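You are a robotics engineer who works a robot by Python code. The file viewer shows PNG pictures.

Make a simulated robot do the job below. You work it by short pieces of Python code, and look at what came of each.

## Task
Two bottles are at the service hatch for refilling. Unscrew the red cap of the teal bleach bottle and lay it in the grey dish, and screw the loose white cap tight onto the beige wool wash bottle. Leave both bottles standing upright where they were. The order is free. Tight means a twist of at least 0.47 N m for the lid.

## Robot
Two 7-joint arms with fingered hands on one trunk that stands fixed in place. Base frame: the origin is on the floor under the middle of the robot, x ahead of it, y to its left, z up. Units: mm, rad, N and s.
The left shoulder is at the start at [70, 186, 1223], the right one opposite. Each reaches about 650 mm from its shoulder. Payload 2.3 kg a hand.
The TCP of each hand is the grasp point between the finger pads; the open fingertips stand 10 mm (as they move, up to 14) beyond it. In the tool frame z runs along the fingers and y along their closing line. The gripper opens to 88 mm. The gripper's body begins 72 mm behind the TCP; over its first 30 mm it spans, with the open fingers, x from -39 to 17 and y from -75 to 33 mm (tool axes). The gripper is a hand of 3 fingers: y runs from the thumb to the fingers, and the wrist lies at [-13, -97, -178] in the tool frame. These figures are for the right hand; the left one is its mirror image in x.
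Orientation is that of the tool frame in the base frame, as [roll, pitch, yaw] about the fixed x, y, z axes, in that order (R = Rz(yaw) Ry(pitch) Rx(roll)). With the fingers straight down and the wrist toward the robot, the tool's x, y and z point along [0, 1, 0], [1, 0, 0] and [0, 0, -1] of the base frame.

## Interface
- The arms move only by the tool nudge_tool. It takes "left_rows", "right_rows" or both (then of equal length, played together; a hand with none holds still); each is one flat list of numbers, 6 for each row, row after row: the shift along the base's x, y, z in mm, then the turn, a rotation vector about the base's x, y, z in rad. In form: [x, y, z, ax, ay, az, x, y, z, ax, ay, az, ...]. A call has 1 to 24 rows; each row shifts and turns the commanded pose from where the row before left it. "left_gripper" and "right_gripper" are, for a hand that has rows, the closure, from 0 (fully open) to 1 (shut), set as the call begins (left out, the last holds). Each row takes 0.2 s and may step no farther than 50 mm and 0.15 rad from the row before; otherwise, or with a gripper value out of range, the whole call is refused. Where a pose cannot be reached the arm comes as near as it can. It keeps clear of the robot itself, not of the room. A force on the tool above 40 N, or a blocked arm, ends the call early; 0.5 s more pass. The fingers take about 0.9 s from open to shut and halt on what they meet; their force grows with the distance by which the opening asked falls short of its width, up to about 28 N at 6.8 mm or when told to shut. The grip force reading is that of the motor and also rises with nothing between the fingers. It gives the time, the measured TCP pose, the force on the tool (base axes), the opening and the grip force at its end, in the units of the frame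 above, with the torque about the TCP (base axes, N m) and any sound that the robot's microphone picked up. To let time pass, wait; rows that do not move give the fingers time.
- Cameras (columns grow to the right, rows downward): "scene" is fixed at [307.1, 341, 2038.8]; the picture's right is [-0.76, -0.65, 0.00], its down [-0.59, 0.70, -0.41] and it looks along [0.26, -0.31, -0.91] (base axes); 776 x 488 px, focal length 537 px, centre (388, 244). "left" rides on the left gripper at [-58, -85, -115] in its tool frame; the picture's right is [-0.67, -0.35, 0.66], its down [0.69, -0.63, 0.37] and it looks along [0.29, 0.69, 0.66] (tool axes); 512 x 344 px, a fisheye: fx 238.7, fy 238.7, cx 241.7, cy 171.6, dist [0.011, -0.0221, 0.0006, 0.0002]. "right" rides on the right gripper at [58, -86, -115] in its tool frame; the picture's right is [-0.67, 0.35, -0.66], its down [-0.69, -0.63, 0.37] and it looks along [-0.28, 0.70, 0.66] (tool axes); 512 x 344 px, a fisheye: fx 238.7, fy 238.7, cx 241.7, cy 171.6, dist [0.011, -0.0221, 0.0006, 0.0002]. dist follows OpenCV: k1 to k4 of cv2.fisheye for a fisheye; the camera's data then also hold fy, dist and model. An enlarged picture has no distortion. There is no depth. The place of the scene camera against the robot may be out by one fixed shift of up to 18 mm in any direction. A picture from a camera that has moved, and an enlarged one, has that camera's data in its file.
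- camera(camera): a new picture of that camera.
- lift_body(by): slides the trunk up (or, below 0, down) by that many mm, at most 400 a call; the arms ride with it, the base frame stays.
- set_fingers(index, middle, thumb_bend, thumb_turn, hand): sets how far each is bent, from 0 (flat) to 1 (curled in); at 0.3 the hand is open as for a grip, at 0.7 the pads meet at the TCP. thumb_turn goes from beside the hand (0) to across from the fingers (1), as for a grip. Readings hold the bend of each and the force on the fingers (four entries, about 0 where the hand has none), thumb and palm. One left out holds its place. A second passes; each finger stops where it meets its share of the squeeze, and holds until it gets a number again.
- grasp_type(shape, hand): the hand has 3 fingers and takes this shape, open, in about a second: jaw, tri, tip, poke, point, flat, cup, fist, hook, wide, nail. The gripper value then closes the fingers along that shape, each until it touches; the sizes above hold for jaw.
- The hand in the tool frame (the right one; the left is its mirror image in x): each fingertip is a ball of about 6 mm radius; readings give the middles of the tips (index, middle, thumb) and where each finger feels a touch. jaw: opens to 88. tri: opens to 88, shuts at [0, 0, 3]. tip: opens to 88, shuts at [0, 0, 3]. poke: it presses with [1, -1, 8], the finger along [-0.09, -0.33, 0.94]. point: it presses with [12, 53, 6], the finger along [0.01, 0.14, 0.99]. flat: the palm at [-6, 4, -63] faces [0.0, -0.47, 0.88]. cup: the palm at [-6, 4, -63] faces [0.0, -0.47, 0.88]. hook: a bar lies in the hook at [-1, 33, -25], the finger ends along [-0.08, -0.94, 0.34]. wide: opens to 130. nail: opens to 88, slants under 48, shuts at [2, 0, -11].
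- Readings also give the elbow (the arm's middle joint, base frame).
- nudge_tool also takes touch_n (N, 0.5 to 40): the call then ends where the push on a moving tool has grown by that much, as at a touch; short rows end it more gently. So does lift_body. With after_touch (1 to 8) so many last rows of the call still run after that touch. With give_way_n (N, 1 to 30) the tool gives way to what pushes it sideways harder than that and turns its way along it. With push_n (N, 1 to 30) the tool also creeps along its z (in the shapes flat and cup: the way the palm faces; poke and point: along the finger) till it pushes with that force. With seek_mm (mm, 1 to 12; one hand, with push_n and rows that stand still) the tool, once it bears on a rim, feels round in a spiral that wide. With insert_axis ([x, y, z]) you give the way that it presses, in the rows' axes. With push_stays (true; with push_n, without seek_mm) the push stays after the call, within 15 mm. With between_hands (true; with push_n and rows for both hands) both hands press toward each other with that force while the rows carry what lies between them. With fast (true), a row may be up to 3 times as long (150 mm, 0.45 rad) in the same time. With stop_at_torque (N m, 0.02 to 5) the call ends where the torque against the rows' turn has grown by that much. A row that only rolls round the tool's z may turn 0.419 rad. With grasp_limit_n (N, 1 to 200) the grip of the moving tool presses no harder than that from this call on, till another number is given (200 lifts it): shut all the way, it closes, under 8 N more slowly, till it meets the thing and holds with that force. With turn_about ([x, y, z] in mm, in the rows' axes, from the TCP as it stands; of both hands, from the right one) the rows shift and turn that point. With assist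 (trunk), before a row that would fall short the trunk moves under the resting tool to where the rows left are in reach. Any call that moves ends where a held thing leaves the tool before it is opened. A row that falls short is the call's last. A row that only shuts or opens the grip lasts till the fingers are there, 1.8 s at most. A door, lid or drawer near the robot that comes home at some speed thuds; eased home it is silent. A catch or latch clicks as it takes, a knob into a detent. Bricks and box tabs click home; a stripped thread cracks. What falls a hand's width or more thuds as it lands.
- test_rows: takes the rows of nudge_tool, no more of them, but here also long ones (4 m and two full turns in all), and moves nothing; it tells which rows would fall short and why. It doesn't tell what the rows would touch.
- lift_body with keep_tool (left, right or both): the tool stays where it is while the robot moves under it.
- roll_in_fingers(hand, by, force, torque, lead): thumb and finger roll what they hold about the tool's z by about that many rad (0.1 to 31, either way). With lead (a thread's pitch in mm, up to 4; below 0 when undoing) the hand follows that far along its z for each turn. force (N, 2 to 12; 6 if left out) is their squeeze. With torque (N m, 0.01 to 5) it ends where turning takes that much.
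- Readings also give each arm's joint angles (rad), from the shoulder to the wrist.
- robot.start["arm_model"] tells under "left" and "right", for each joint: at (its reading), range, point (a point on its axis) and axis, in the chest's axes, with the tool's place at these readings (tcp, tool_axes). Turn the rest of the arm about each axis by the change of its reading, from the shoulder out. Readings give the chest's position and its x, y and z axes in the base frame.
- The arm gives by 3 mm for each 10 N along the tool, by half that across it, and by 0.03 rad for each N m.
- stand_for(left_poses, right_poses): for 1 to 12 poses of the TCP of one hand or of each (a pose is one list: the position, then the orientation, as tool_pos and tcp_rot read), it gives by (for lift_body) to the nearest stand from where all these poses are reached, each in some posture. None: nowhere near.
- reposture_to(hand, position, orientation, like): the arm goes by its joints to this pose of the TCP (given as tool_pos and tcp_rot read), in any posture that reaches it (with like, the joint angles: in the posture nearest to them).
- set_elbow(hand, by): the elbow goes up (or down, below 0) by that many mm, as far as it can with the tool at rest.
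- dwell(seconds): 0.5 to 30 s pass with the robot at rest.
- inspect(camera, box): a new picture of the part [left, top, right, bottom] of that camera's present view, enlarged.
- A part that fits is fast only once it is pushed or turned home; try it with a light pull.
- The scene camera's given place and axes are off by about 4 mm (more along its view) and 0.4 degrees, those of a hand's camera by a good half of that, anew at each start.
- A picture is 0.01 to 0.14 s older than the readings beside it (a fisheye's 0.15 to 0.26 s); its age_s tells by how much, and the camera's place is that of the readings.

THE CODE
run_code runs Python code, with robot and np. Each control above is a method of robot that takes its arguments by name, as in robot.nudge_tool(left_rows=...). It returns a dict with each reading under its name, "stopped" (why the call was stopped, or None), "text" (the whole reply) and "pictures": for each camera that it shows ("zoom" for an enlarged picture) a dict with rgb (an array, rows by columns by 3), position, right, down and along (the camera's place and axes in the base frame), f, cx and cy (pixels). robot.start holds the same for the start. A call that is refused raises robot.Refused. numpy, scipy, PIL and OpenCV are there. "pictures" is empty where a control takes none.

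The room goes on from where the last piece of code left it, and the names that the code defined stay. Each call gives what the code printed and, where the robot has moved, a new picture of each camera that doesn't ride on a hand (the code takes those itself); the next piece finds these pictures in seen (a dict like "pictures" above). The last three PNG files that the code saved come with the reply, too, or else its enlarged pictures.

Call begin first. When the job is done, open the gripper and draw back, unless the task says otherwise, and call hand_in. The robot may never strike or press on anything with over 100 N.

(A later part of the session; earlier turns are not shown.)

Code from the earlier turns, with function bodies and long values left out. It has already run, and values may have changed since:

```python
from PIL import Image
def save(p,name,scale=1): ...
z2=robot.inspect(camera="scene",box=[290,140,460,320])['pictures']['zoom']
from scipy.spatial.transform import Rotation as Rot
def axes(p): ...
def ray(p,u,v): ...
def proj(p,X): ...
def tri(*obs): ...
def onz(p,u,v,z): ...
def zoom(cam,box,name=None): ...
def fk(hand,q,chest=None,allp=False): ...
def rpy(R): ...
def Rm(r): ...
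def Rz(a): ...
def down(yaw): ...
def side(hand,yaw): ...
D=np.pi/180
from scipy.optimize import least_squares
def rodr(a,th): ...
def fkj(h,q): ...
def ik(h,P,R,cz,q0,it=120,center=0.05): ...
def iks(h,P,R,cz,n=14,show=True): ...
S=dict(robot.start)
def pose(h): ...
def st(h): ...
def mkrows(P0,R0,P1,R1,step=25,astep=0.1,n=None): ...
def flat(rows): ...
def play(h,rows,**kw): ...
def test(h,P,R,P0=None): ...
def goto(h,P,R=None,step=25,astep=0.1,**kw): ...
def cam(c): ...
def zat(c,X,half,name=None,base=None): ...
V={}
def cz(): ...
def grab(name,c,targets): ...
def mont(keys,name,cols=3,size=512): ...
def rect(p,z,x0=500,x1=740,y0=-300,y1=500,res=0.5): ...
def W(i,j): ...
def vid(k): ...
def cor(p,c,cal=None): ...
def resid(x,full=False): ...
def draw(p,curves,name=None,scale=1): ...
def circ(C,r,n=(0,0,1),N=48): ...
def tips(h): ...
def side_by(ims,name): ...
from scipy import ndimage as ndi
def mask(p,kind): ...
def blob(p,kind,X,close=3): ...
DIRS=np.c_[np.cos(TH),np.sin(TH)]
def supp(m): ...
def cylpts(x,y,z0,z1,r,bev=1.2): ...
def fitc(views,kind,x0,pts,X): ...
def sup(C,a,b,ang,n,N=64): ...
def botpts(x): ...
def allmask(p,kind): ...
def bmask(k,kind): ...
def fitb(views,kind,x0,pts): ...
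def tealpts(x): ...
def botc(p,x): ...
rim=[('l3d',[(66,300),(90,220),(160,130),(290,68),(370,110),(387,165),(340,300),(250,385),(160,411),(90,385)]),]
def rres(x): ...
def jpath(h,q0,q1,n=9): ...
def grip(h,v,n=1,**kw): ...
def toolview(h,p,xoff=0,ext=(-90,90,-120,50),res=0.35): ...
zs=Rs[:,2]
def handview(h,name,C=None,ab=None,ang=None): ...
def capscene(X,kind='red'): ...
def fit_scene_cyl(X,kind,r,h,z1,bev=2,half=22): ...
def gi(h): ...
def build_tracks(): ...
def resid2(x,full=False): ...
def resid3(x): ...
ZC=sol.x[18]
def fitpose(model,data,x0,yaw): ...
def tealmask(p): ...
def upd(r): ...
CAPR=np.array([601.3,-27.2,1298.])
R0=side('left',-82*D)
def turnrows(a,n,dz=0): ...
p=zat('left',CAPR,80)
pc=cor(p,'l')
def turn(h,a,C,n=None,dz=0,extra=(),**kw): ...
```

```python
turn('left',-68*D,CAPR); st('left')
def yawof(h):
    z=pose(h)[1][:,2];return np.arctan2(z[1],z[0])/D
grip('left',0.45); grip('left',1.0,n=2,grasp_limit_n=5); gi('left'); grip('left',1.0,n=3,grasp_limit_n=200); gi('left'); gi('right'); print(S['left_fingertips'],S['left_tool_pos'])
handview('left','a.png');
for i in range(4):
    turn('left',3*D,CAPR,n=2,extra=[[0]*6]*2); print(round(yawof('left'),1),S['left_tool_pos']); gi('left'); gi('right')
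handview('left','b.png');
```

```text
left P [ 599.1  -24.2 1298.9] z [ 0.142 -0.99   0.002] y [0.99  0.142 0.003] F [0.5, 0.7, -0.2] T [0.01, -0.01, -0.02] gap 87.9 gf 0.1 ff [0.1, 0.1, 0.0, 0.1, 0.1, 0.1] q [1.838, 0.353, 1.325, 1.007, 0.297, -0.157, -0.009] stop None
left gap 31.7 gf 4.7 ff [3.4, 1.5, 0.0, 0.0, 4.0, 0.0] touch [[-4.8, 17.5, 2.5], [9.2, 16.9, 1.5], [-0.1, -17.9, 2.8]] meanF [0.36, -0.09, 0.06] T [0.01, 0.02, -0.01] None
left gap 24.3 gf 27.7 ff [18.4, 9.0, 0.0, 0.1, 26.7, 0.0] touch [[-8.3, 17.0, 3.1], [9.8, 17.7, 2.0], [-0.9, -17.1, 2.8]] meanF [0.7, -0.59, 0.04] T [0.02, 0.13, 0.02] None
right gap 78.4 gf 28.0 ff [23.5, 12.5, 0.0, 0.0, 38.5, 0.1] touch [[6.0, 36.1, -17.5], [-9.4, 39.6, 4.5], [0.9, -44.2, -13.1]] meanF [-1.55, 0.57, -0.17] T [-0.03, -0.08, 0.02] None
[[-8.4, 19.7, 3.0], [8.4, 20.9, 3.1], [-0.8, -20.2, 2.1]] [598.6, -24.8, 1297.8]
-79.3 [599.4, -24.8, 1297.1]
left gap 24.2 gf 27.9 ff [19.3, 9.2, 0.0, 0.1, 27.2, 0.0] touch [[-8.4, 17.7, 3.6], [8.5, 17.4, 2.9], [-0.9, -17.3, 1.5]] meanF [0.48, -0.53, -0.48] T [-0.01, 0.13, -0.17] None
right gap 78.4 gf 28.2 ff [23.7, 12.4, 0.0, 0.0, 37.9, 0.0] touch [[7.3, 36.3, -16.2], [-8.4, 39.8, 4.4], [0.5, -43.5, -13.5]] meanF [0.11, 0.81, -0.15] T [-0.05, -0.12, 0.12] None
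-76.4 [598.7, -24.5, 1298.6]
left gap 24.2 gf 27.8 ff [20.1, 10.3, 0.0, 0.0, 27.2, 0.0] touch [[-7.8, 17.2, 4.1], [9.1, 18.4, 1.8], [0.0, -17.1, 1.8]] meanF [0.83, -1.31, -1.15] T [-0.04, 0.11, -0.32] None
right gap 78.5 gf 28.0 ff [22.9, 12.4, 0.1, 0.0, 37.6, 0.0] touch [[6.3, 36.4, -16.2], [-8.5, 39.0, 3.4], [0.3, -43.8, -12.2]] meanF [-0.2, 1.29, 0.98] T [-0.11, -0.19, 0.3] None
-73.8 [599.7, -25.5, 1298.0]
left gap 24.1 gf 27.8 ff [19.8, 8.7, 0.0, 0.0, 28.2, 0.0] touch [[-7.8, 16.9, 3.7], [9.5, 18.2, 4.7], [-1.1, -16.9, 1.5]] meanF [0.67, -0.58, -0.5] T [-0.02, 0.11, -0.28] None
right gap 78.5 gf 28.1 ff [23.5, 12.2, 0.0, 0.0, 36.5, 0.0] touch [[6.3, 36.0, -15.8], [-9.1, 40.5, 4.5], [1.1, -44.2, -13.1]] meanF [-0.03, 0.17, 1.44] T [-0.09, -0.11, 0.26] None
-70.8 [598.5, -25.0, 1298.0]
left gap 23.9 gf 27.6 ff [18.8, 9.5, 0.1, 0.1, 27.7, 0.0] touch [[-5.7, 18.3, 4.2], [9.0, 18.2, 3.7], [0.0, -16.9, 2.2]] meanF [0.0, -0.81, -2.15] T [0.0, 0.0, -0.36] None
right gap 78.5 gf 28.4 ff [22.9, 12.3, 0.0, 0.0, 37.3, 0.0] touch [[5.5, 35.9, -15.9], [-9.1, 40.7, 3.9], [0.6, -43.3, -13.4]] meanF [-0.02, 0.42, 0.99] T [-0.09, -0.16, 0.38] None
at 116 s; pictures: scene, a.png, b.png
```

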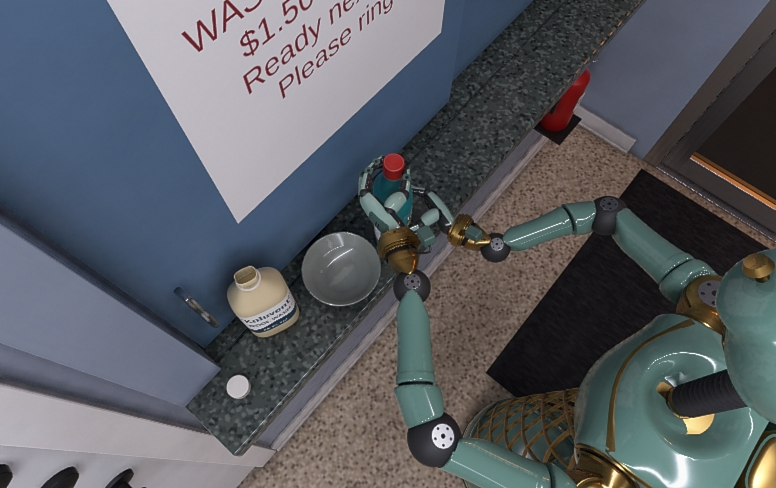

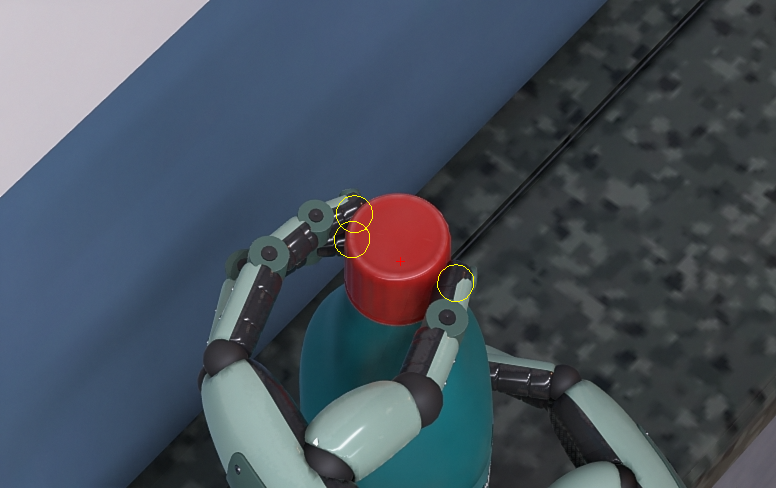

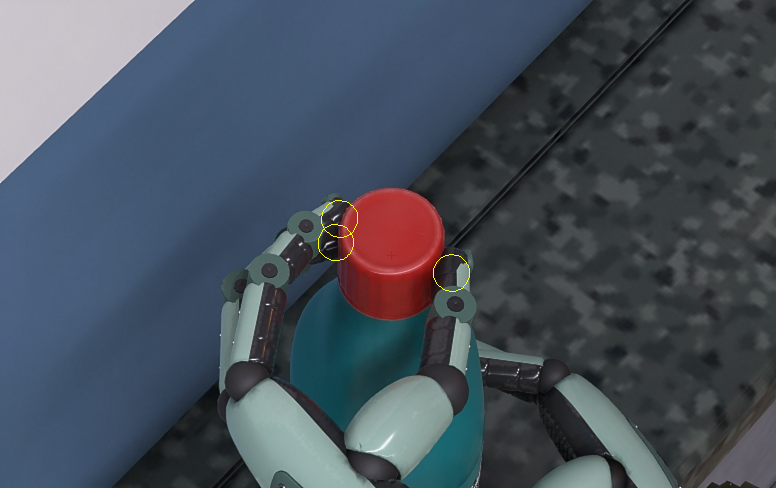

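```python
def brief(): print(round(yawof('left'),1),S['left_tool_pos'],'L',S.get('left_mean force'),S['left_ft_torque'],S['left_finger forces'][:2],S['left_finger forces'][4],S.get('left_touch'),'| R',S.get('right_mean force'),S['right_ft_torque'][2],S['right_finger_gap'],S['stopped'],[l for l in S['text'].split('\n') if 'sound' in l.lower() or 'heard' in l.lower()])
rb=cam('right'); ims=[Image.fromarray(zat('right',CAPR,35,None,rb)['rgb'])]
for i in range(6):
    turn('left',4*D,CAPR,n=2,extra=[[0]*6]*2); brief()
    if i in(2,5): ims.append(Image.fromarray(zat('right',CAPR,35,None,rb)['rgb']))
    if abs(S['left_ft_torque'][2])>1.2 or S['stopped']:break
side_by(ims,'a.png'); handview('left','b.png');
```

```text
-66.9 [597.7, -24.9, 1300.2] L [1.59, -0.3, -0.34] [0.06, -0.19, -0.46] [25.6, 16.5] 28.9 [[0.1, 18.9, 3.4], [7.1, 19.8, 3.6], [0.7, -17.8, 2.5]] | R [-0.77, 0.38, 0.19] 0.46 78.5 None []
-62.9 [599.1, -25.0, 1297.9] L [0.09, 0.09, -1.95] [-0.01, 0.05, -0.51] [20.1, 9.8] 29.9 [[-8.0, 17.5, 3.5], [7.7, 17.4, 3.0], [-0.4, -16.6, 2.0]] | R [-0.51, 0.1, 0.01] 0.51 78.5 None []
-58.9 [598.7, -25.3, 1298.1] L [0.43, 0.49, -1.9] [-0.04, 0.11, -0.51] [20.1, 10.0] 29.9 [[-7.4, 17.7, 4.6], [7.6, 18.8, 2.9], [-1.3, -16.7, 2.7]] | R [0.29, -0.51, 0.19] 0.51 78.5 None []
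-54.7 [597.3, -25.8, 1297.5] L [0.52, 0.56, -1.14] [-0.02, 0.06, -0.4] [19.8, 10.1] 29.3 [[-7.1, 18.6, 4.1], [7.7, 17.9, 3.5], [-1.1, -17.5, 1.9]] | R [-0.56, -0.4, 0.08] 0.38 78.5 None []
-50.4 [597.6, -26.1, 1297.7] L [0.73, 0.57, -1.55] [-0.03, 0.0, -0.24] [19.4, 10.4] 29.3 [[-6.8, 17.6, 3.5], [7.6, 17.1, 3.2], [-1.1, -17.1, 2.6]] | R [-0.43, -0.35, -0.15] 0.26 78.5 None []
-46.2 [597.9, -25.4, 1297.1] L [0.56, -0.23, -3.14] [-0.02, 0.02, -0.06] [19.2, 9.2] 28.1 [[-6.9, 17.2, 3.9], [6.5, 17.3, 3.4], [-1.6, -18.5, 1.9]] | R [-0.38, 0.16, -0.19] 0.08 78.5 None []
at 122 s; pictures: scene, a.png, b.png
```

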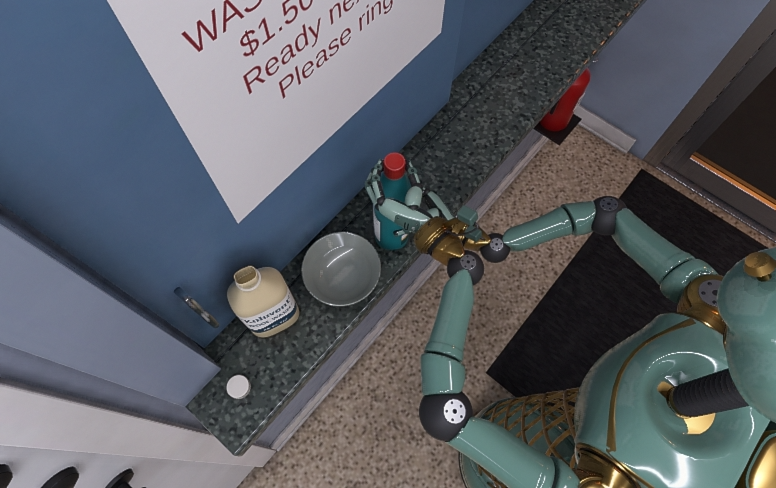

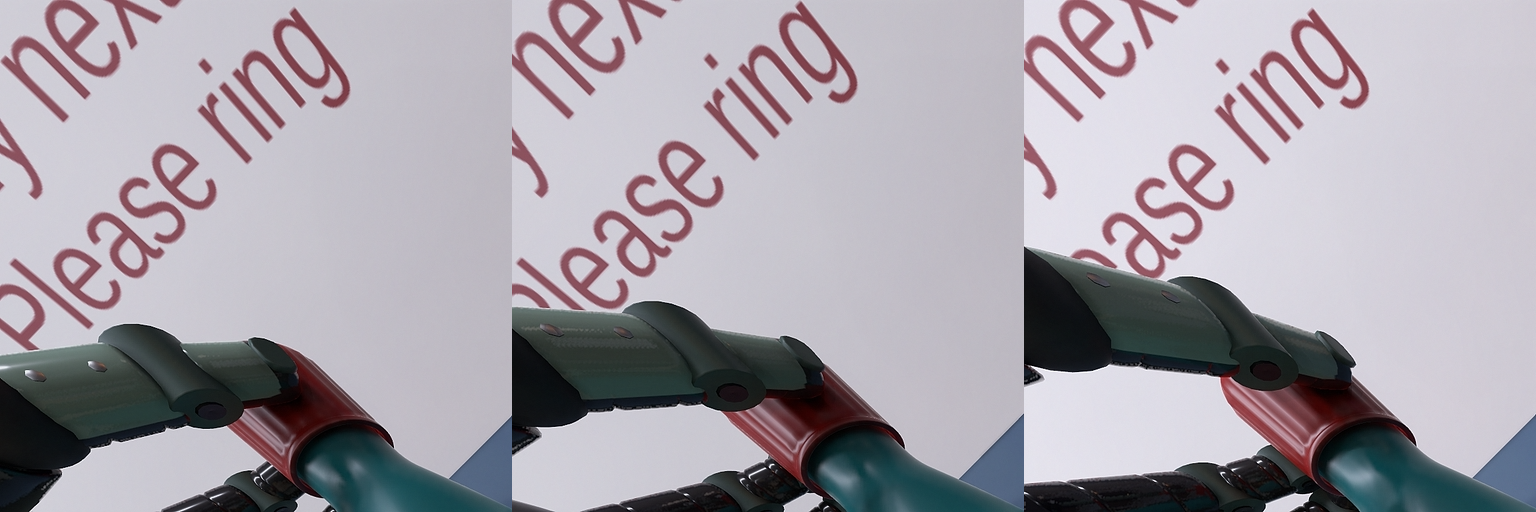

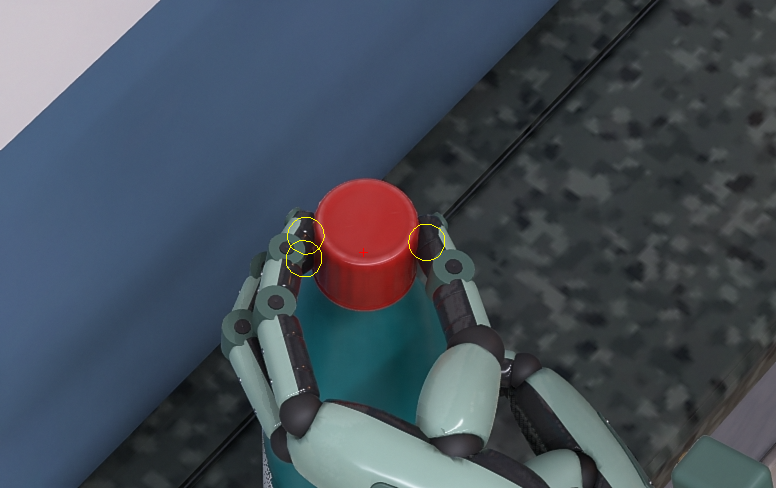

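```python
def capxy():
    P,R=pose('left');return P+2.8*R[:,2]
def pulltest():
    z0=S['left_tool_pos'][2]
    play('left',[[0,0,1.5,0,0,0]]*2+[[0]*6]*3); f=S['left_mean force'][2]; print(' pull: dz',round(S['left_tool_pos'][2]-z0,1),'Fz',f,'R',S['right_mean force'])
    return f
turn('left',(-15-yawof('left'))*D,capxy(),dz=0.3,extra=[[0]*6]*3); brief()
total=50
f=pulltest()
def restroke(zc):
    grip('left',0.35,n=1); 
    P,R=pose('left'); C=np.array([CAPR[0]-1,CAPR[1]-0.5,zc])
    turn('left',(-84-yawof('left'))*D,C,n=9,dz=zc-P[2])
    P,R=pose('left'); e=C-2.8*R[:,2]-P
    if np.linalg.norm(e)>1.5: play('left',[list(e)+[0,0,0]])
    grip('left',1.0,n=2,grasp_limit_n=14); brief()
    turn('left',(-15-yawof('left'))*D,capxy(),n=12,dz=0.6,extra=[[0]*6]*3,stop_at_torque=0.5); brief()
if f<-1.5:
    restroke(1298.5); f=pulltest()
handview('left','b.png'); zat('right',CAPR+[0,0,-15],35,'a.png',rb);
```

```text
-14.7 [596.9, -27.3, 1301.2] L [0.24, 1.45, -0.65] [0.21, -0.07, -0.01] [18.8, 9.6] 25.8 [[-2.5, 15.9, 2.9], [9.1, 16.1, 2.9], [-0.5, -19.3, 2.8]] | R [0.61, -0.64, 0.39] -0.01 79.0 None []
 pull: dz 0.8 Fz -6.32 R [-0.13, -0.56, 1.05]
-84.2 [600.5, -25.9, 1298.1] L [0.9, -0.01, 0.15] [0.03, -0.02, 0.07] [8.7, 5.6] 11.9 [[-5.3, 15.1, 3.2], [9.8, 14.9, 3.1], [-0.1, -19.2, 1.2]] | R [-0.59, -1.0, -0.06] -0.02 79.2 None []
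-14.8 [597.7, -28.1, 1298.4] L [2.8, 1.43, 4.06] [0.08, -0.05, -0.06] [8.8, 5.7] 11.0 [[-5.2, 15.7, 3.1], [8.8, 16.2, 3.4], [-1.4, -18.7, 1.3]] | R [-3.08, -2.34, -0.05] 0.07 79.4 None []
 pull: dz 0.7 Fz -2.16 R [-4.03, -2.07, 0.6]
at 139 s; pictures: scene, b.png, a.png
```

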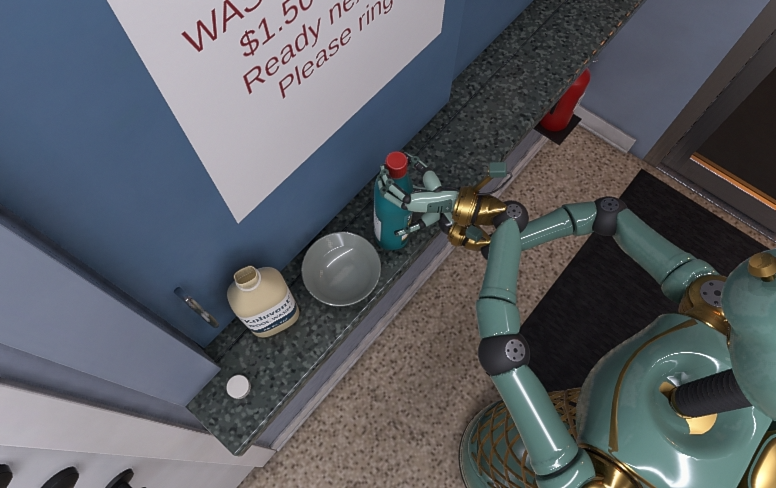

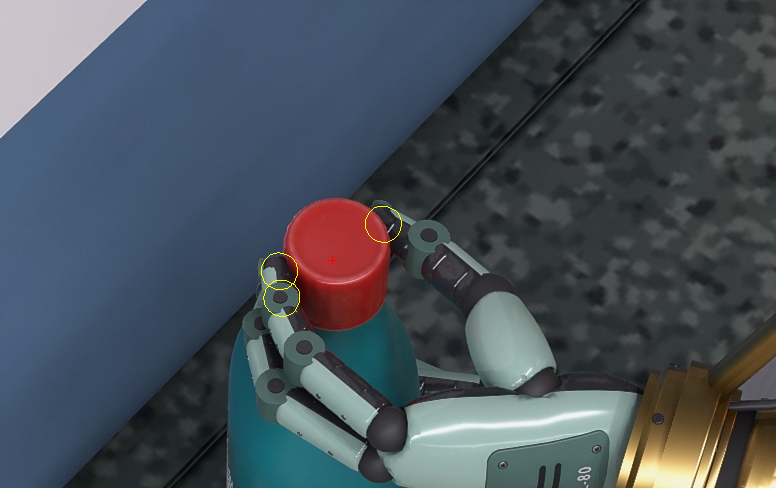

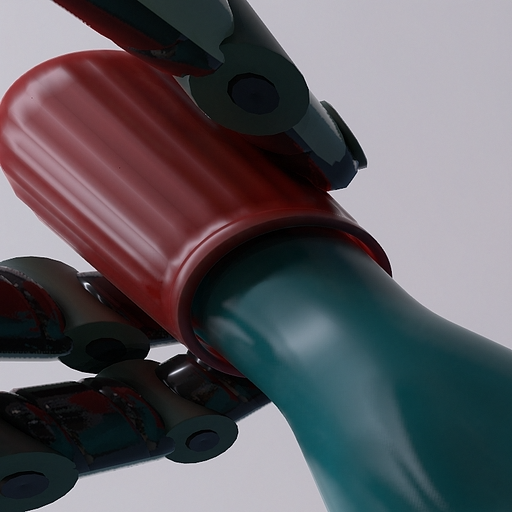

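```python
def feltcenter(h):
    P,R=pose(h);t=np.array(S[h+'_touch'],float)
    c=(t[:-1].mean(0)+t[-1])/2; c[2]=2.8
    return P+R@c
CC=np.array([601.,-27.5,1299.])
def restroke(zc):
    global CC
    grip('left',0.35,n=1)
    P,R=pose('left'); C=np.array([CC[0],CC[1],zc])
    turn('left',(-84-yawof('left'))*D,C,n=9,dz=zc-P[2])
    P,R=pose('left'); e=C-2.8*R[:,2]-P
    if np.linalg.norm(e)>1.5: play('left',[list(e)+[0,0,0]])
    grip('left',1.0,n=2,grasp_limit_n=14); brief()
    c=feltcenter('left'); CC=0.5*(CC+c); print(' centre',c)
    turn('left',(-15-yawof('left'))*D,c,n=12,dz=1.5,extra=[[0]*6]*3,stop_at_torque=0.5); brief()
free=False
for k in range(3):
    restroke(1299.5+0.6*k); f0=S['left_mean force'][2]; f=pulltest()
    if f>-1.2 and f0-f<2: free=True;break
print('free',free)
handview('left','b.png'); zat('right',CAPR+[0,0,-15],35,'a.png',rb);
```

```text
-83.8 [600.5, -24.9, 1300.7] L [0.73, -0.13, 0.24] [0.0, 0.01, -0.02] [8.6, 4.8] 12.5 [[-4.9, 15.8, 2.3], [8.5, 17.9, 2.2], [0.0, -17.6, 1.8]] | R [-0.39, -1.06, 0.12] 0.01 79.4 None []
 centre [ 600.429  -27.723 1299.795]
-15.2 [596.5, -27.9, 1300.4] L [2.47, 0.46, 0.98] [0.02, 0.0, -0.04] [8.9, 5.3] 12.9 [[-5.7, 17.4, 2.1], [9.2, 17.4, 2.1], [-0.1, -17.2, 2.0]] | R [-3.12, -0.9, -0.07] 0.07 79.0 None []
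 pull: dz 1.4 Fz -4.45 R [-2.01, 0.0, 0.03]
-83.8 [598.6, -24.0, 1300.1] L [0.69, 0.17, 0.19] [0.01, 0.02, -0.01] [8.2, 5.6] 12.5 [[-4.9, 16.9, 2.7], [8.8, 17.3, 2.9], [-1.1, -18.4, 2.2]] | R [-0.56, -0.58, -0.15] -0.01 79.2 None []
 centre [ 598.26   -26.853 1299.666]
-15.0 [596.5, -27.0, 1302.1] L [2.75, 0.36, 1.05] [0.09, -0.01, -0.04] [8.6, 5.7] 12.9 [[-4.5, 16.6, 3.1], [9.7, 16.7, 3.7], [-0.1, -16.9, 1.5]] | R [-3.32, -0.34, -0.16] 0.07 78.2 None []
 pull: dz 1.2 Fz -3.42 R [-3.12, -1.1, 0.24]
-83.9 [598.9, -24.7, 1299.2] L [0.8, -0.02, 0.38] [0.04, -0.05, 0.03] [8.7, 5.5] 12.9 [[-4.2, 17.0, 3.5], [10.4, 17.4, 2.9], [0.5, -18.4, 1.0]] | R [0.11, -0.49, 0.21] -0.02 79.5 None []
 centre [ 598.61   -27.539 1297.385]
-15.0 [596.2, -26.6, 1300.3] L [2.41, 0.89, 1.84] [0.03, -0.02, -0.01] [8.7, 5.6] 13.1 [[-4.4, 17.0, 2.2], [10.1, 16.8, 2.9], [0.1, -17.1, 0.6]] | R [-2.52, -0.85, 0.03] 0.06 78.4 None []
 pull: dz 2.1 Fz -0.05 R [-1.78, -1.0, 0.29]
free True
at 172 s; pictures: scene, b.png, a.png
```

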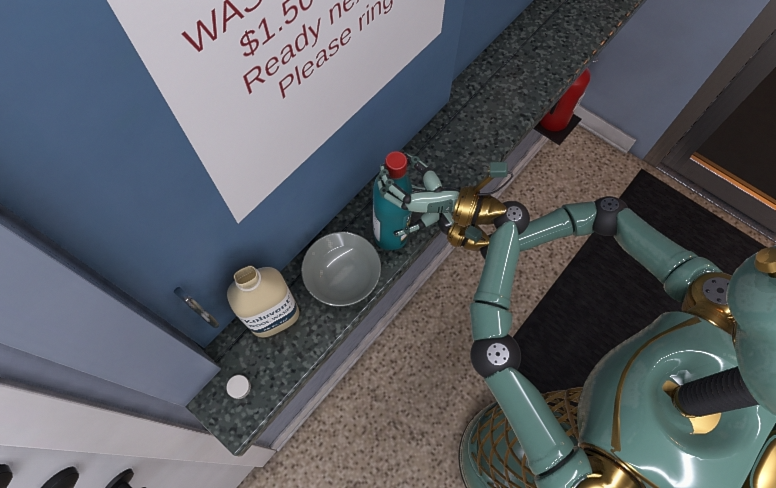

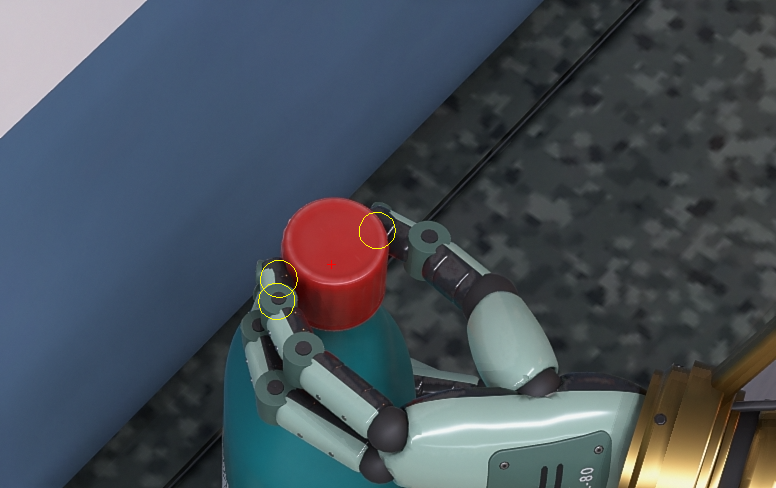

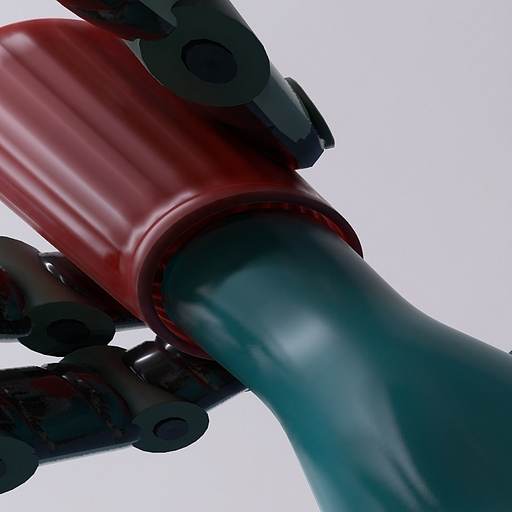

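```python
play('left',[[2,0.7,0,0,0,0]]+[[0]*6]*3); brief()
for i in range(5):
    play('left',[[0,0,2,0,0,0]]+[[0]*6]*3); brief()
    if S['left_mean force'][2]<-3.5: break
zat('right',CAPR+[0,0,-15],35,'a.png',rb);
```

```text
-15.1 [598.4, -26.3, 1303.1] L [1.66, 0.08, 0.09] [-0.05, 0.0, 0.03] [8.1, 5.7] 12.9 [[-4.0, 16.0, 3.4], [8.5, 15.7, 1.9], [1.4, -18.1, 1.9]] | R [-1.04, 0.57, -0.24] 0.01 78.3 None []
-15.1 [599.3, -27.1, 1306.2] L [1.14, -0.02, -0.58] [-0.01, 0.02, 0.01] [8.0, 5.2] 12.3 [[-4.3, 15.9, 2.9], [9.9, 15.9, 2.7], [-0.2, -18.9, 0.9]] | R [-0.87, -0.35, 0.44] -0.02 78.3 None []
-15.1 [598.6, -27.3, 1307.2] L [1.7, -0.11, -0.66] [0.03, -0.03, -0.02] [8.0, 5.1] 12.1 [[-4.2, 16.1, 2.6], [9.0, 16.1, 1.8], [0.6, -18.2, 1.2]] | R [-1.37, -0.34, 0.15] 0.02 78.3 None []
-15.1 [598.2, -27.6, 1309.8] L [1.22, -0.05, -0.24] [-0.01, -0.03, 0.01] [8.4, 5.1] 12.5 [[-3.9, 15.3, 2.4], [9.1, 15.7, 2.2], [-0.5, -18.6, 1.2]] | R [-1.62, -0.71, 0.25] -0.02 78.3 None []
-15.1 [599.7, -27.6, 1312.2] L [1.53, 0.23, -0.3] [0.05, 0.01, 0.01] [8.2, 5.7] 12.9 [[-4.3, 15.9, 4.2], [9.2, 15.8, 1.8], [-0.4, -17.6, 1.1]] | R [-1.38, -0.54, -0.35] 0.0 78.3 None []
-15.1 [599.2, -27.8, 1311.7] L [1.3, 0.72, -0.32] [-0.04, -0.02, 0.02] [8.3, 5.7] 12.8 [[-4.1, 16.8, 3.4], [8.7, 16.7, 3.3], [-0.3, -17.9, 1.6]] | R [-1.46, -0.76, -0.34] -0.03 79.2 None []
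at 178 s; pictures: scene, a.png
```

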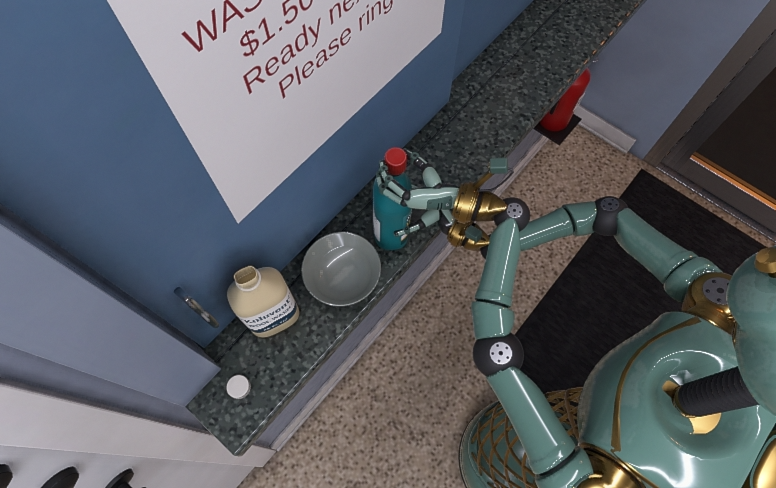

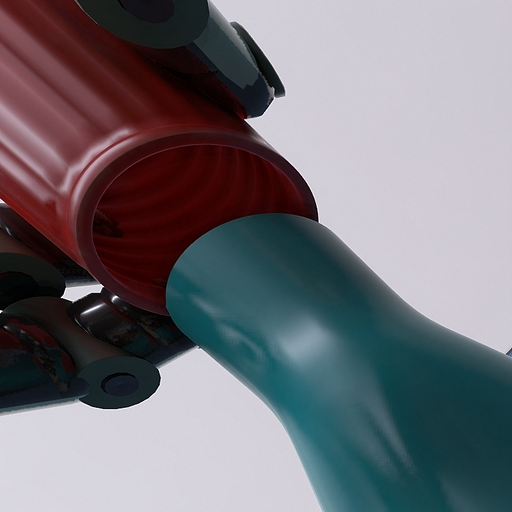

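```python
def tilted(hand,yaw,t):
    R=side(hand,yaw); ax=Rz(yaw)@np.array([0,1.,0])
    return Rot.from_rotvec(ax*(np.pi/2-t)).as_matrix()@R
play('left',[[0,0,8,0,0,0]]*3); brief()
z2c=cor(z2,'s');pts_=[(z2c,u,v) for u,v in [(190,345),(297,250),(404,345),(297,449),(222,280),(372,280),(222,418),(372,418)]]+[(cor(V['l3d'],'l'),u,v) for u,v in rim[0][1]]
dish=least_squares(rres,[613,113,1085,70]).x;print('dish',dish)
Rd=tilted('left',-48*D,35*D); print(Rd)
goto('left',[570,80,1320],side('left',-48*D),step=20); st('left')
q=np.array(S['left_joint angles'])
for P in ([600,105,1220],[612,108,1150],[612,108,1072]):
    q,e,pts=ik('left',P,Rd,cz(),q);print(q,e,pts[3],pts[5])
print(test('left',[605,108,1170],Rd))
```

```text
-15.2 [598.8, -28.8, 1337.4] L None [0.01, 0.02, -0.01] [7.9, 5.3] 13.0 [[-3.9, 16.4, 3.1], [9.0, 16.2, 1.4], [0.1, -17.7, 1.4]] | R None -0.03 79.3 None []
dish [ 610.636  109.843 1094.      74.606]
[[-0.548  0.743  0.384]
 [ 0.609  0.669 -0.426]
 [-0.574  0.    -0.819]]
left err [-1.5  3.9 -0.6] 0.003
left P [ 568.5   83.9 1319.4] z [ 0.671 -0.741  0.   ] y [0.741 0.671 0.002] F [-0.1, 0.2, -0.6] T [0.0, 0.02, 0.04] gap 26.4 gf 14.5 ff [7.5, 4.8, 0.1, 0.0, 12.2, 0.0] q [1.545, 0.689, 1.963, 1.78, 0.328, 0.956, -0.456] stop None
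[ 1.967  0.329  1.437  1.018  1.278  1.157 -1.43 ] 8.141558517686107e-07 [ 280.889  238.646 1310.072] [ 452.791  123.609 1358.281]
[ 1.867  0.351  1.287  1.083  1.215  0.981 -1.286] 1.6439581750327821e-07 [ 287.908  244.139 1285.264] [ 464.787  126.614 1288.278]
[ 1.737  0.35   1.162  1.131  1.057  0.834 -1.074] 3.2149291915036957e-08 [ 293.968  244.919 1254.265] [ 464.784  126.623 1210.274]
every row is in reach
left fingertips at the last pose, as now bent (base frame): [[623.0, 113.0, 1170.0], [617.0, 122.0, 1163.0], [591.0, 90.0, 1169.0]]
at 181 s; pictures: scene
```

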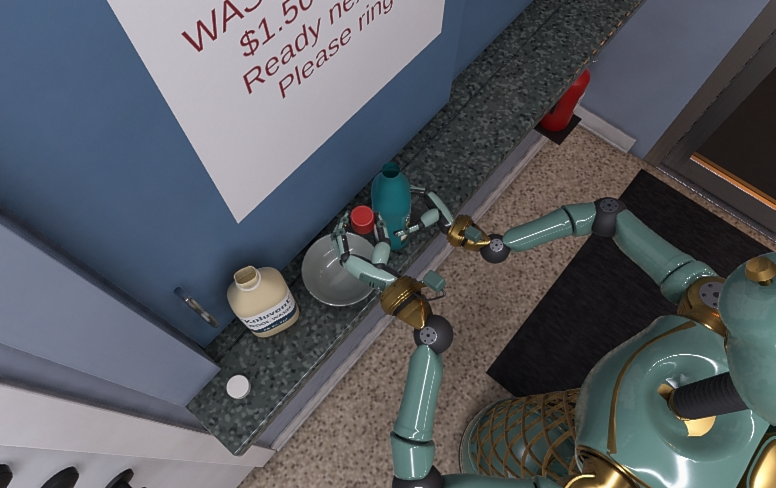

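```python
goto('left',[605,110,1170],Rd,step=20); goto('left',[612,107,1100],Rd,step=12); st('left')
p=zat('scene',[610,110,1090],60,'a.png'); save(cam('left'),'b.png',1.5)
r=play('left',[[0,0,-2.5,0,0,0]]*16,touch_n=2); st('left'); gi('left')
zat('scene',[610,110,1080],60,'c.png');
```

```text
left err [ 0.1 -4.4 -0.7] 0.005
left err [1.  1.3 0.9] 0.006
left P [ 613.   108.3 1100.9] z [ 0.383 -0.431 -0.817] y [ 0.745  0.667 -0.003] F [0.0, -0.9, -0.1] T [0.01, -0.02, 0.01] gap 27.4 gf 13.5 ff [8.1, 4.4, 0.0, 0.1, 12.4, 0.0] q [1.621, 0.414, 1.56, 1.173, 0.902, 1.054, -1.253] stop None
STOPPED stopped in row 15 (left hand): the force on the tool changed by as much as was asked; the commanded pose now lies on the row's line, as far along as the tool got
left P [ 612.8  109.5 1066.9] z [ 0.385 -0.43  -0.817] y [ 0.745  0.668 -0.   ] F [0.0, -1.0, 0.6] T [0.02, 0.0, 0.02] gap 27.7 gf 13.8 ff [8.3, 4.6, 0.0, 0.0, 12.7, 0.0] q [1.557, 0.414, 1.52, 1.168, 0.841, 0.991, -1.194] stop stopped in row 15 (left hand): the force on the tool changed by as much as was asked; the commanded pose now lies on the row's line, as far along as the tool got
left gap 27.7 gf 13.8 ff [8.3, 4.6, 0.0, 0.0, 12.7, 0.0] touch [[-4.6, 15.3, 1.9], [9.7, 14.3, 2.0], [-1.3, -18.4, 0.4]] meanF None T [0.02, 0.0, 0.02] stopped in row 15 (left hand): the force on the tool changed by as much as was asked; the commanded pose now lies on the row's line, as far along as the tool got
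at 189 s; pictures: scene, a.png, b.png, c.png
```

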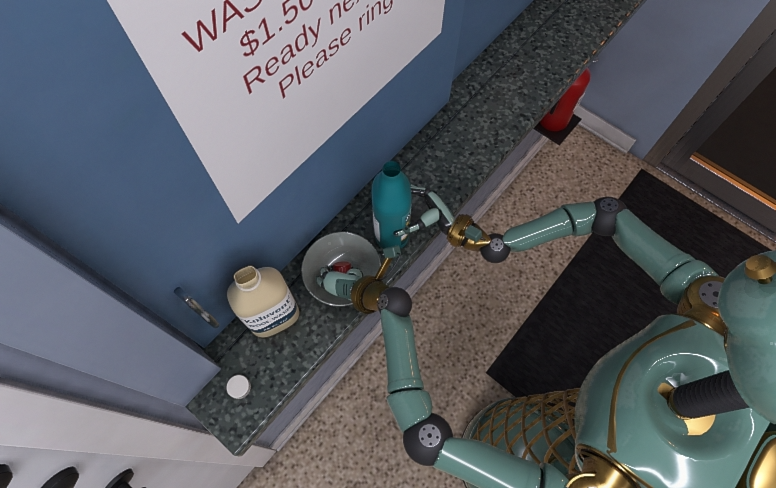

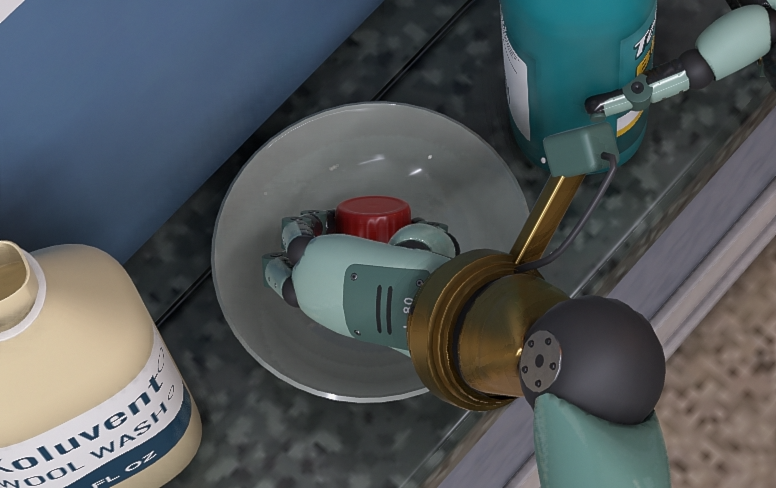

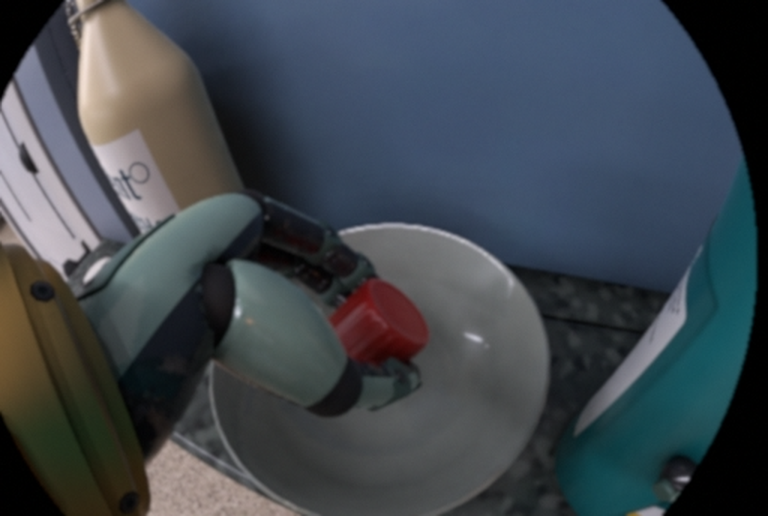

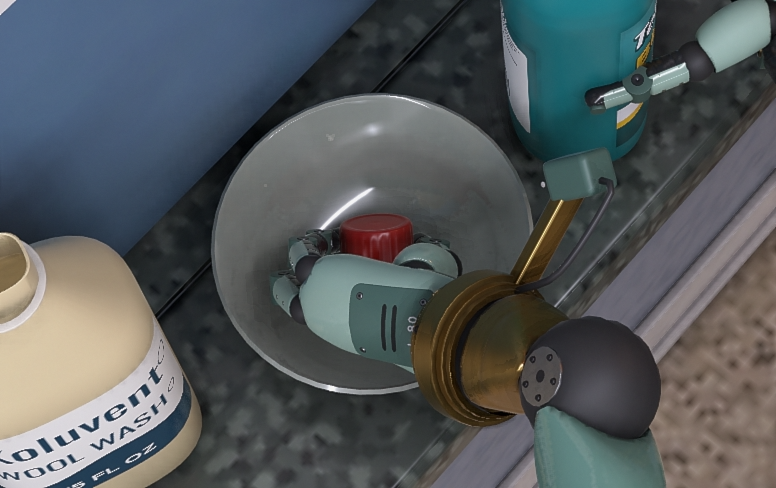

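```python
grip('left',0.5,n=3); gi('left')
play('left',[[0,0,6,0,0,0]]*4+[[-2,2,12,0,0,0]]*5); st('left')
goto('left',[540,170,1190],Rd,step=20)
zat('scene',[610,110,1080],50,'a.png'); zat('left',[610,110,1060],70,'b.png');
```

```text
left gap 43.3 gf 0.1 ff [0.0, 0.0, 0.1, 0.1, 0.1, 0.0] touch None meanF [0.01, 0.08, 0.35] T [-0.05, 0.01, -0.02] None
left P [ 602.7  119.1 1152. ] z [ 0.384 -0.429 -0.817] y [ 0.744  0.669 -0.001] F [0.6, -0.4, 0.2] T [0.03, 0.03, -0.03] gap 43.3 gf 0.1 ff [0.0, 0.1, 0.0, 0.0, 0.1, 0.1] q [1.754, 0.469, 1.569, 1.236, 1.018, 1.145, -1.312] stop None
left err [1.1 0.2 0.6] 0.005
at 195 s; pictures: scene, a.png, b.png
```

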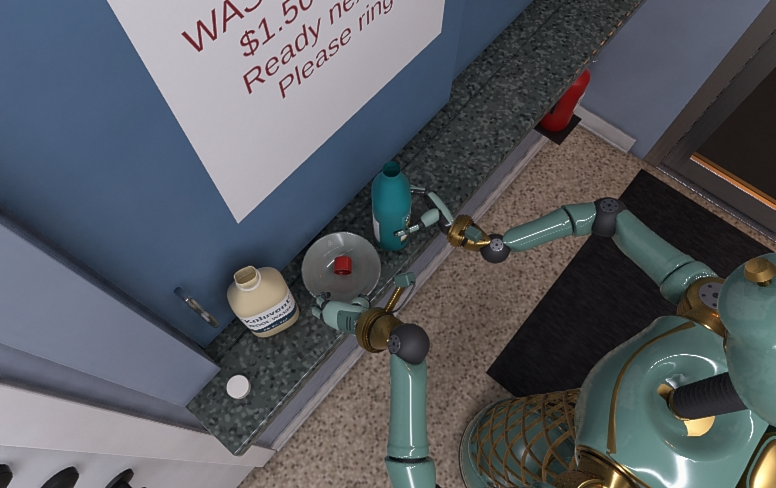

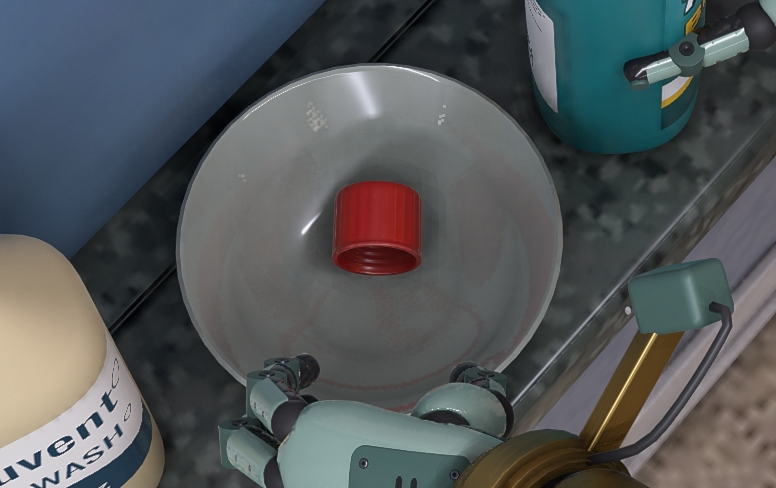

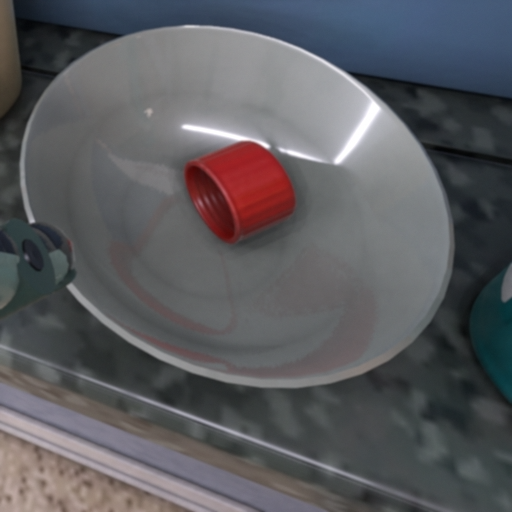

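```python
TEAL_HOME_GRASP=pose('right'); print(TEAL_HOME_GRASP)
TEALO=np.vstack([sup([0,0,0],38.6,28,0,3),sup([0,0,6],42.6,32,0,3),sup([0,0,160],42.6,32,0,3),sup([0,0,250],14.5,11,0,2.7)])
def tealpose(C,yaw=137*D,views=('scene',)):
    data=[];ims=[]
    for c in views:
        p=zat(c,np.r_[C[:2],1170],70 if c=='scene' else 100)
        im=np.asarray(p['rgb']).astype(int);R_,G,B=im[...,0],im[...,1],im[...,2]
        m=ndi.binary_opening((G>R_*1.9+8)&(B<G*1.3),iterations=3);lab,n=ndi.label(m);s=ndi.sum(m,lab,range(1,n+1))
        data.append((cor(p,c),supp(np.isin(lab,1+np.nonzero(s>500)[0]))));ims.append(Image.fromarray(p['rgb']))
    side_by(ims,'a.png')
    return fitpose(TEALO,data,[C[0],C[1],1046,0,0],yaw)
x=tealpose([600,-30],views=('scene','left'))
play('right',[[0,0,2,0,0,0]]*4+[[0]*6]*4); gi('right'); print(S['right_tool_pos'])
x=tealpose([600,-30],views=('scene','left'))
```

```text
(array([ 600.8,  -30.9, 1138.3]), array([[ 0.002,  0.731,  0.683],
       [ 0.002, -0.683,  0.731],
       [ 1.   , -0.   , -0.003]]))
base [619.58  -55.641 973.799] tilt deg [-5.475  4.221] [5.65, 8.19]
right gap 78.8 gf 28.0 ff [22.5, 12.6, 0.0, 0.0, 36.0, 0.1] touch [[5.6, 35.8, -12.3], [-9.8, 39.8, 3.4], [-1.0, -43.5, -11.5]] meanF [-0.06, -0.09, -6.55] T [-0.02, -0.02, -0.01] None
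[600.2, -30.5, 1145.0]
base [614.355 -62.391 987.632] tilt deg [-9.409  5.747] [6.75, 7.94]
at 197 s; pictures: scene, a.png
```

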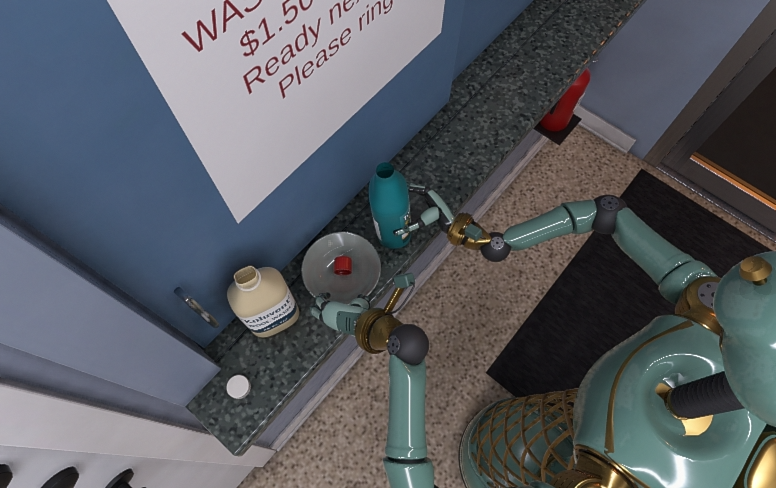

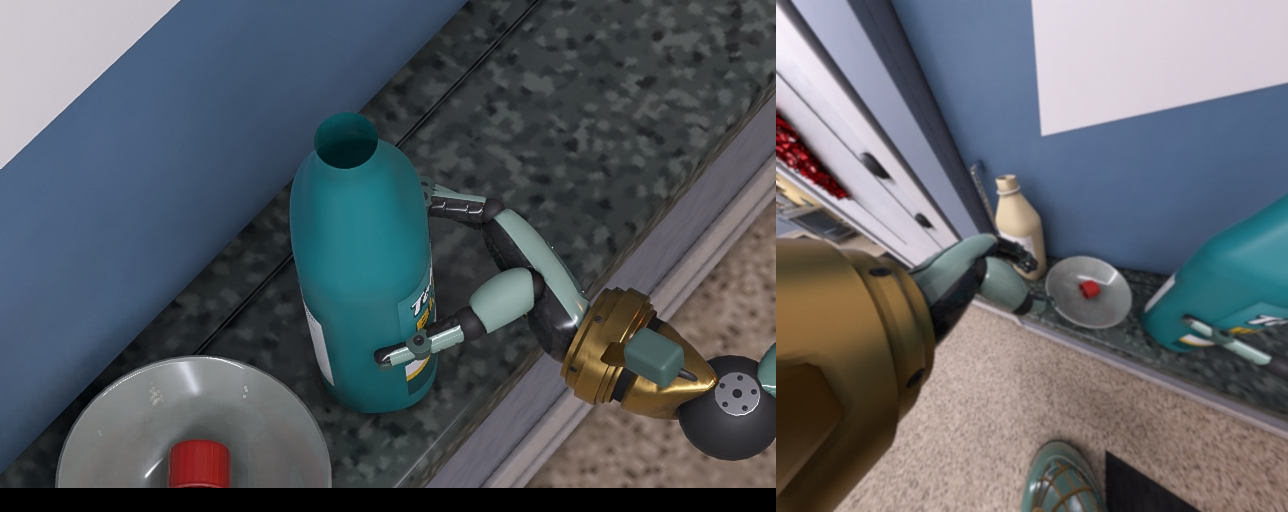

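```python
play('right',[[0,0,1.5,1.8*D/3,-1.7*D/3,0]]*3)
play('right',[[0.1,-3,0,0,0,0],[0.2,-6,0,0,0,0]]+[[0.4,-9,0,0,0,0]]*18+[[0.2,-6,0,0,0,0],[0.1,-3,0,0,0,0]]+[[0]*6]*2); gi('right'); st('right')
P=pose('right')[0]; x=tealpose(P[:2]+[3,3])
def setdown(h,weight,maxn=14):
    for i in range(maxn):
        play(h,[[0,0,-1.5,0,0,0]]+[[0]*6]*3); print(S[h+'_tool_pos'],S[h+'_mean force'],S[h+'_ft_torque'])
        if S[h+'_mean force'][2]>-0.8: break
setdown('right',6.5)
x=tealpose(P[:2]+[3,3])
```

```text
right gap 78.3 gf 27.8 ff [22.0, 12.6, 0.1, 0.0, 35.3, 0.0] touch [[4.9, 35.9, -13.1], [-11.4, 40.3, 3.6], [0.7, -44.3, -10.8]] meanF [-0.14, 0.1, -6.62] T [-0.06, 0.0, -0.02] None
right P [ 607.2 -210.4 1150.9] z [0.683 0.729 0.044] y [ 0.73  -0.683 -0.003] F [-0.2, -0.1, -5.6] T [-0.06, 0.0, -0.02] gap 78.3 gf 27.8 ff [22.0, 12.6, 0.1, 0.0, 35.3, 0.0] q [1.213, 0.935, 1.721, 1.454, -0.716, 0.4, 0.569] stop None
base [ 598.877 -192.697 1087.507] tilt deg [-4.576 -0.328] [0.34]
[608.0, -211.4, 1149.8] [-0.39, 0.1, -6.73] [-0.01, 0.0, -0.02]
[607.4, -211.4, 1146.9] [0.29, -0.09, -6.12] [-0.04, 0.0, -0.03]
[607.4, -211.9, 1145.4] [0.02, 0.16, -6.47] [-0.05, 0.0, 0.03]
[607.9, -211.4, 1144.1] [0.3, -0.13, -6.3] [-0.02, -0.03, -0.03]
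[606.6, -209.2, 1142.2] [-0.32, 0.03, -6.31] [-0.06, -0.03, -0.01]
[606.1, -211.1, 1141.1] [0.22, -0.67, -4.39] [-0.07, -0.03, 0.01]
[607.8, -210.2, 1141.5] [-0.34, -1.02, -1.92] [-0.01, 0.01, 0.03]
[605.6, -212.4, 1139.5] [-0.97, -2.35, 0.95] [-0.02, 0.04, -0.04]
base [ 595.353 -190.422 1083.61 ] tilt deg [-4.858 -0.091] [0.38]
at 211 s; pictures: scene, a.png
```

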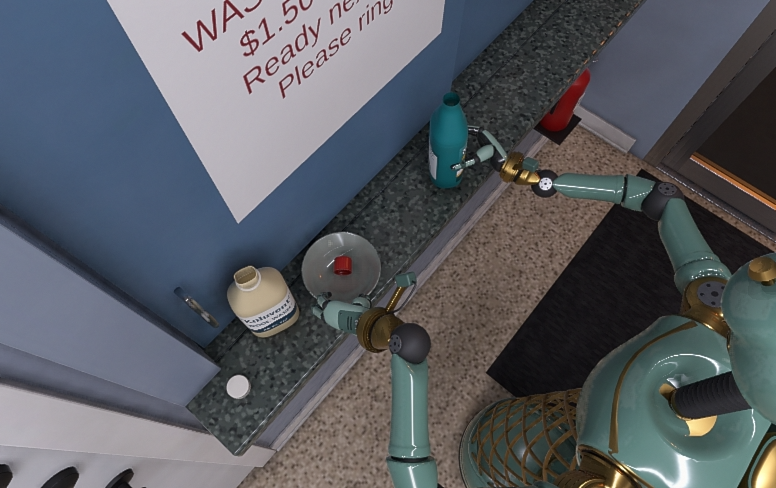

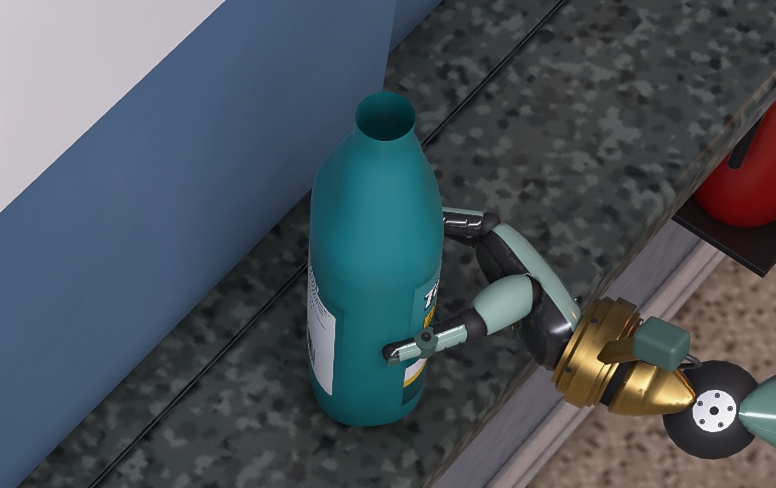

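```python
grip('right',1.0,n=3,grasp_limit_n=4); gi('right')
grip('right',0.25,n=2); grip('right',0.0,n=2); gi('right')
P,R=pose('right')
goto('right',P-85*zs,side('right',47*D),step=15)
def tealxy(C):
    p=zat('scene',np.r_[C[:2],1170],70,'a.png');pc=cor(p,'s')
    im=np.asarray(p['rgb']).astype(int);R_,G,B=im[...,0],im[...,1],im[...,2]
    m=ndi.binary_opening((G>R_*1.9+8)&(B<G*1.3),iterations=3);lab,n=ndi.label(m);s=ndi.sum(m,lab,range(1,n+1));sp=supp(np.isin(lab,1+np.nonzero(s>500)[0]))
    def res(x):
        M=np.vstack([TEALO[:195],circ([0,0,x[3]],14.3)]);return ((proj(pc,M@Rz(x[2]).T+[x[0],x[1],ZC])@DIRS.T).max(0)-sp)*900/pc['f']
    so=least_squares(res,[C[0],C[1],137*D,252],loss='soft_l1');print('teal',so.x[:2],so.x[2]/D,so.x[3],np.median(np.abs(so.fun)));return so.x
TEAL_ASIDE=tealxy(P)
```

```text
right gap 86.7 gf 4.6 ff [5.6, 2.5, 0.0, 0.0, 6.3, 0.0] touch [[5.6, 34.7, -13.6], [-9.1, 38.7, 2.4], [1.4, -46.1, -10.4]] meanF [-1.14, -1.86, 1.74] T [-0.07, 0.01, -0.05] None
right gap 129.4 gf 0.0 ff [0.0, 0.1, 0.0, 0.0, 0.0, 0.0] touch None meanF [-0.24, 0.01, 0.02] T [0.01, -0.05, -0.01] None
right err [-0.4 -0.2  0.9] 0.006
teal [ 603.533 -204.443] 135.1885241908112 247.7643024015287 0.2212680091730432
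at 218 s; pictures: scene, a.png
```

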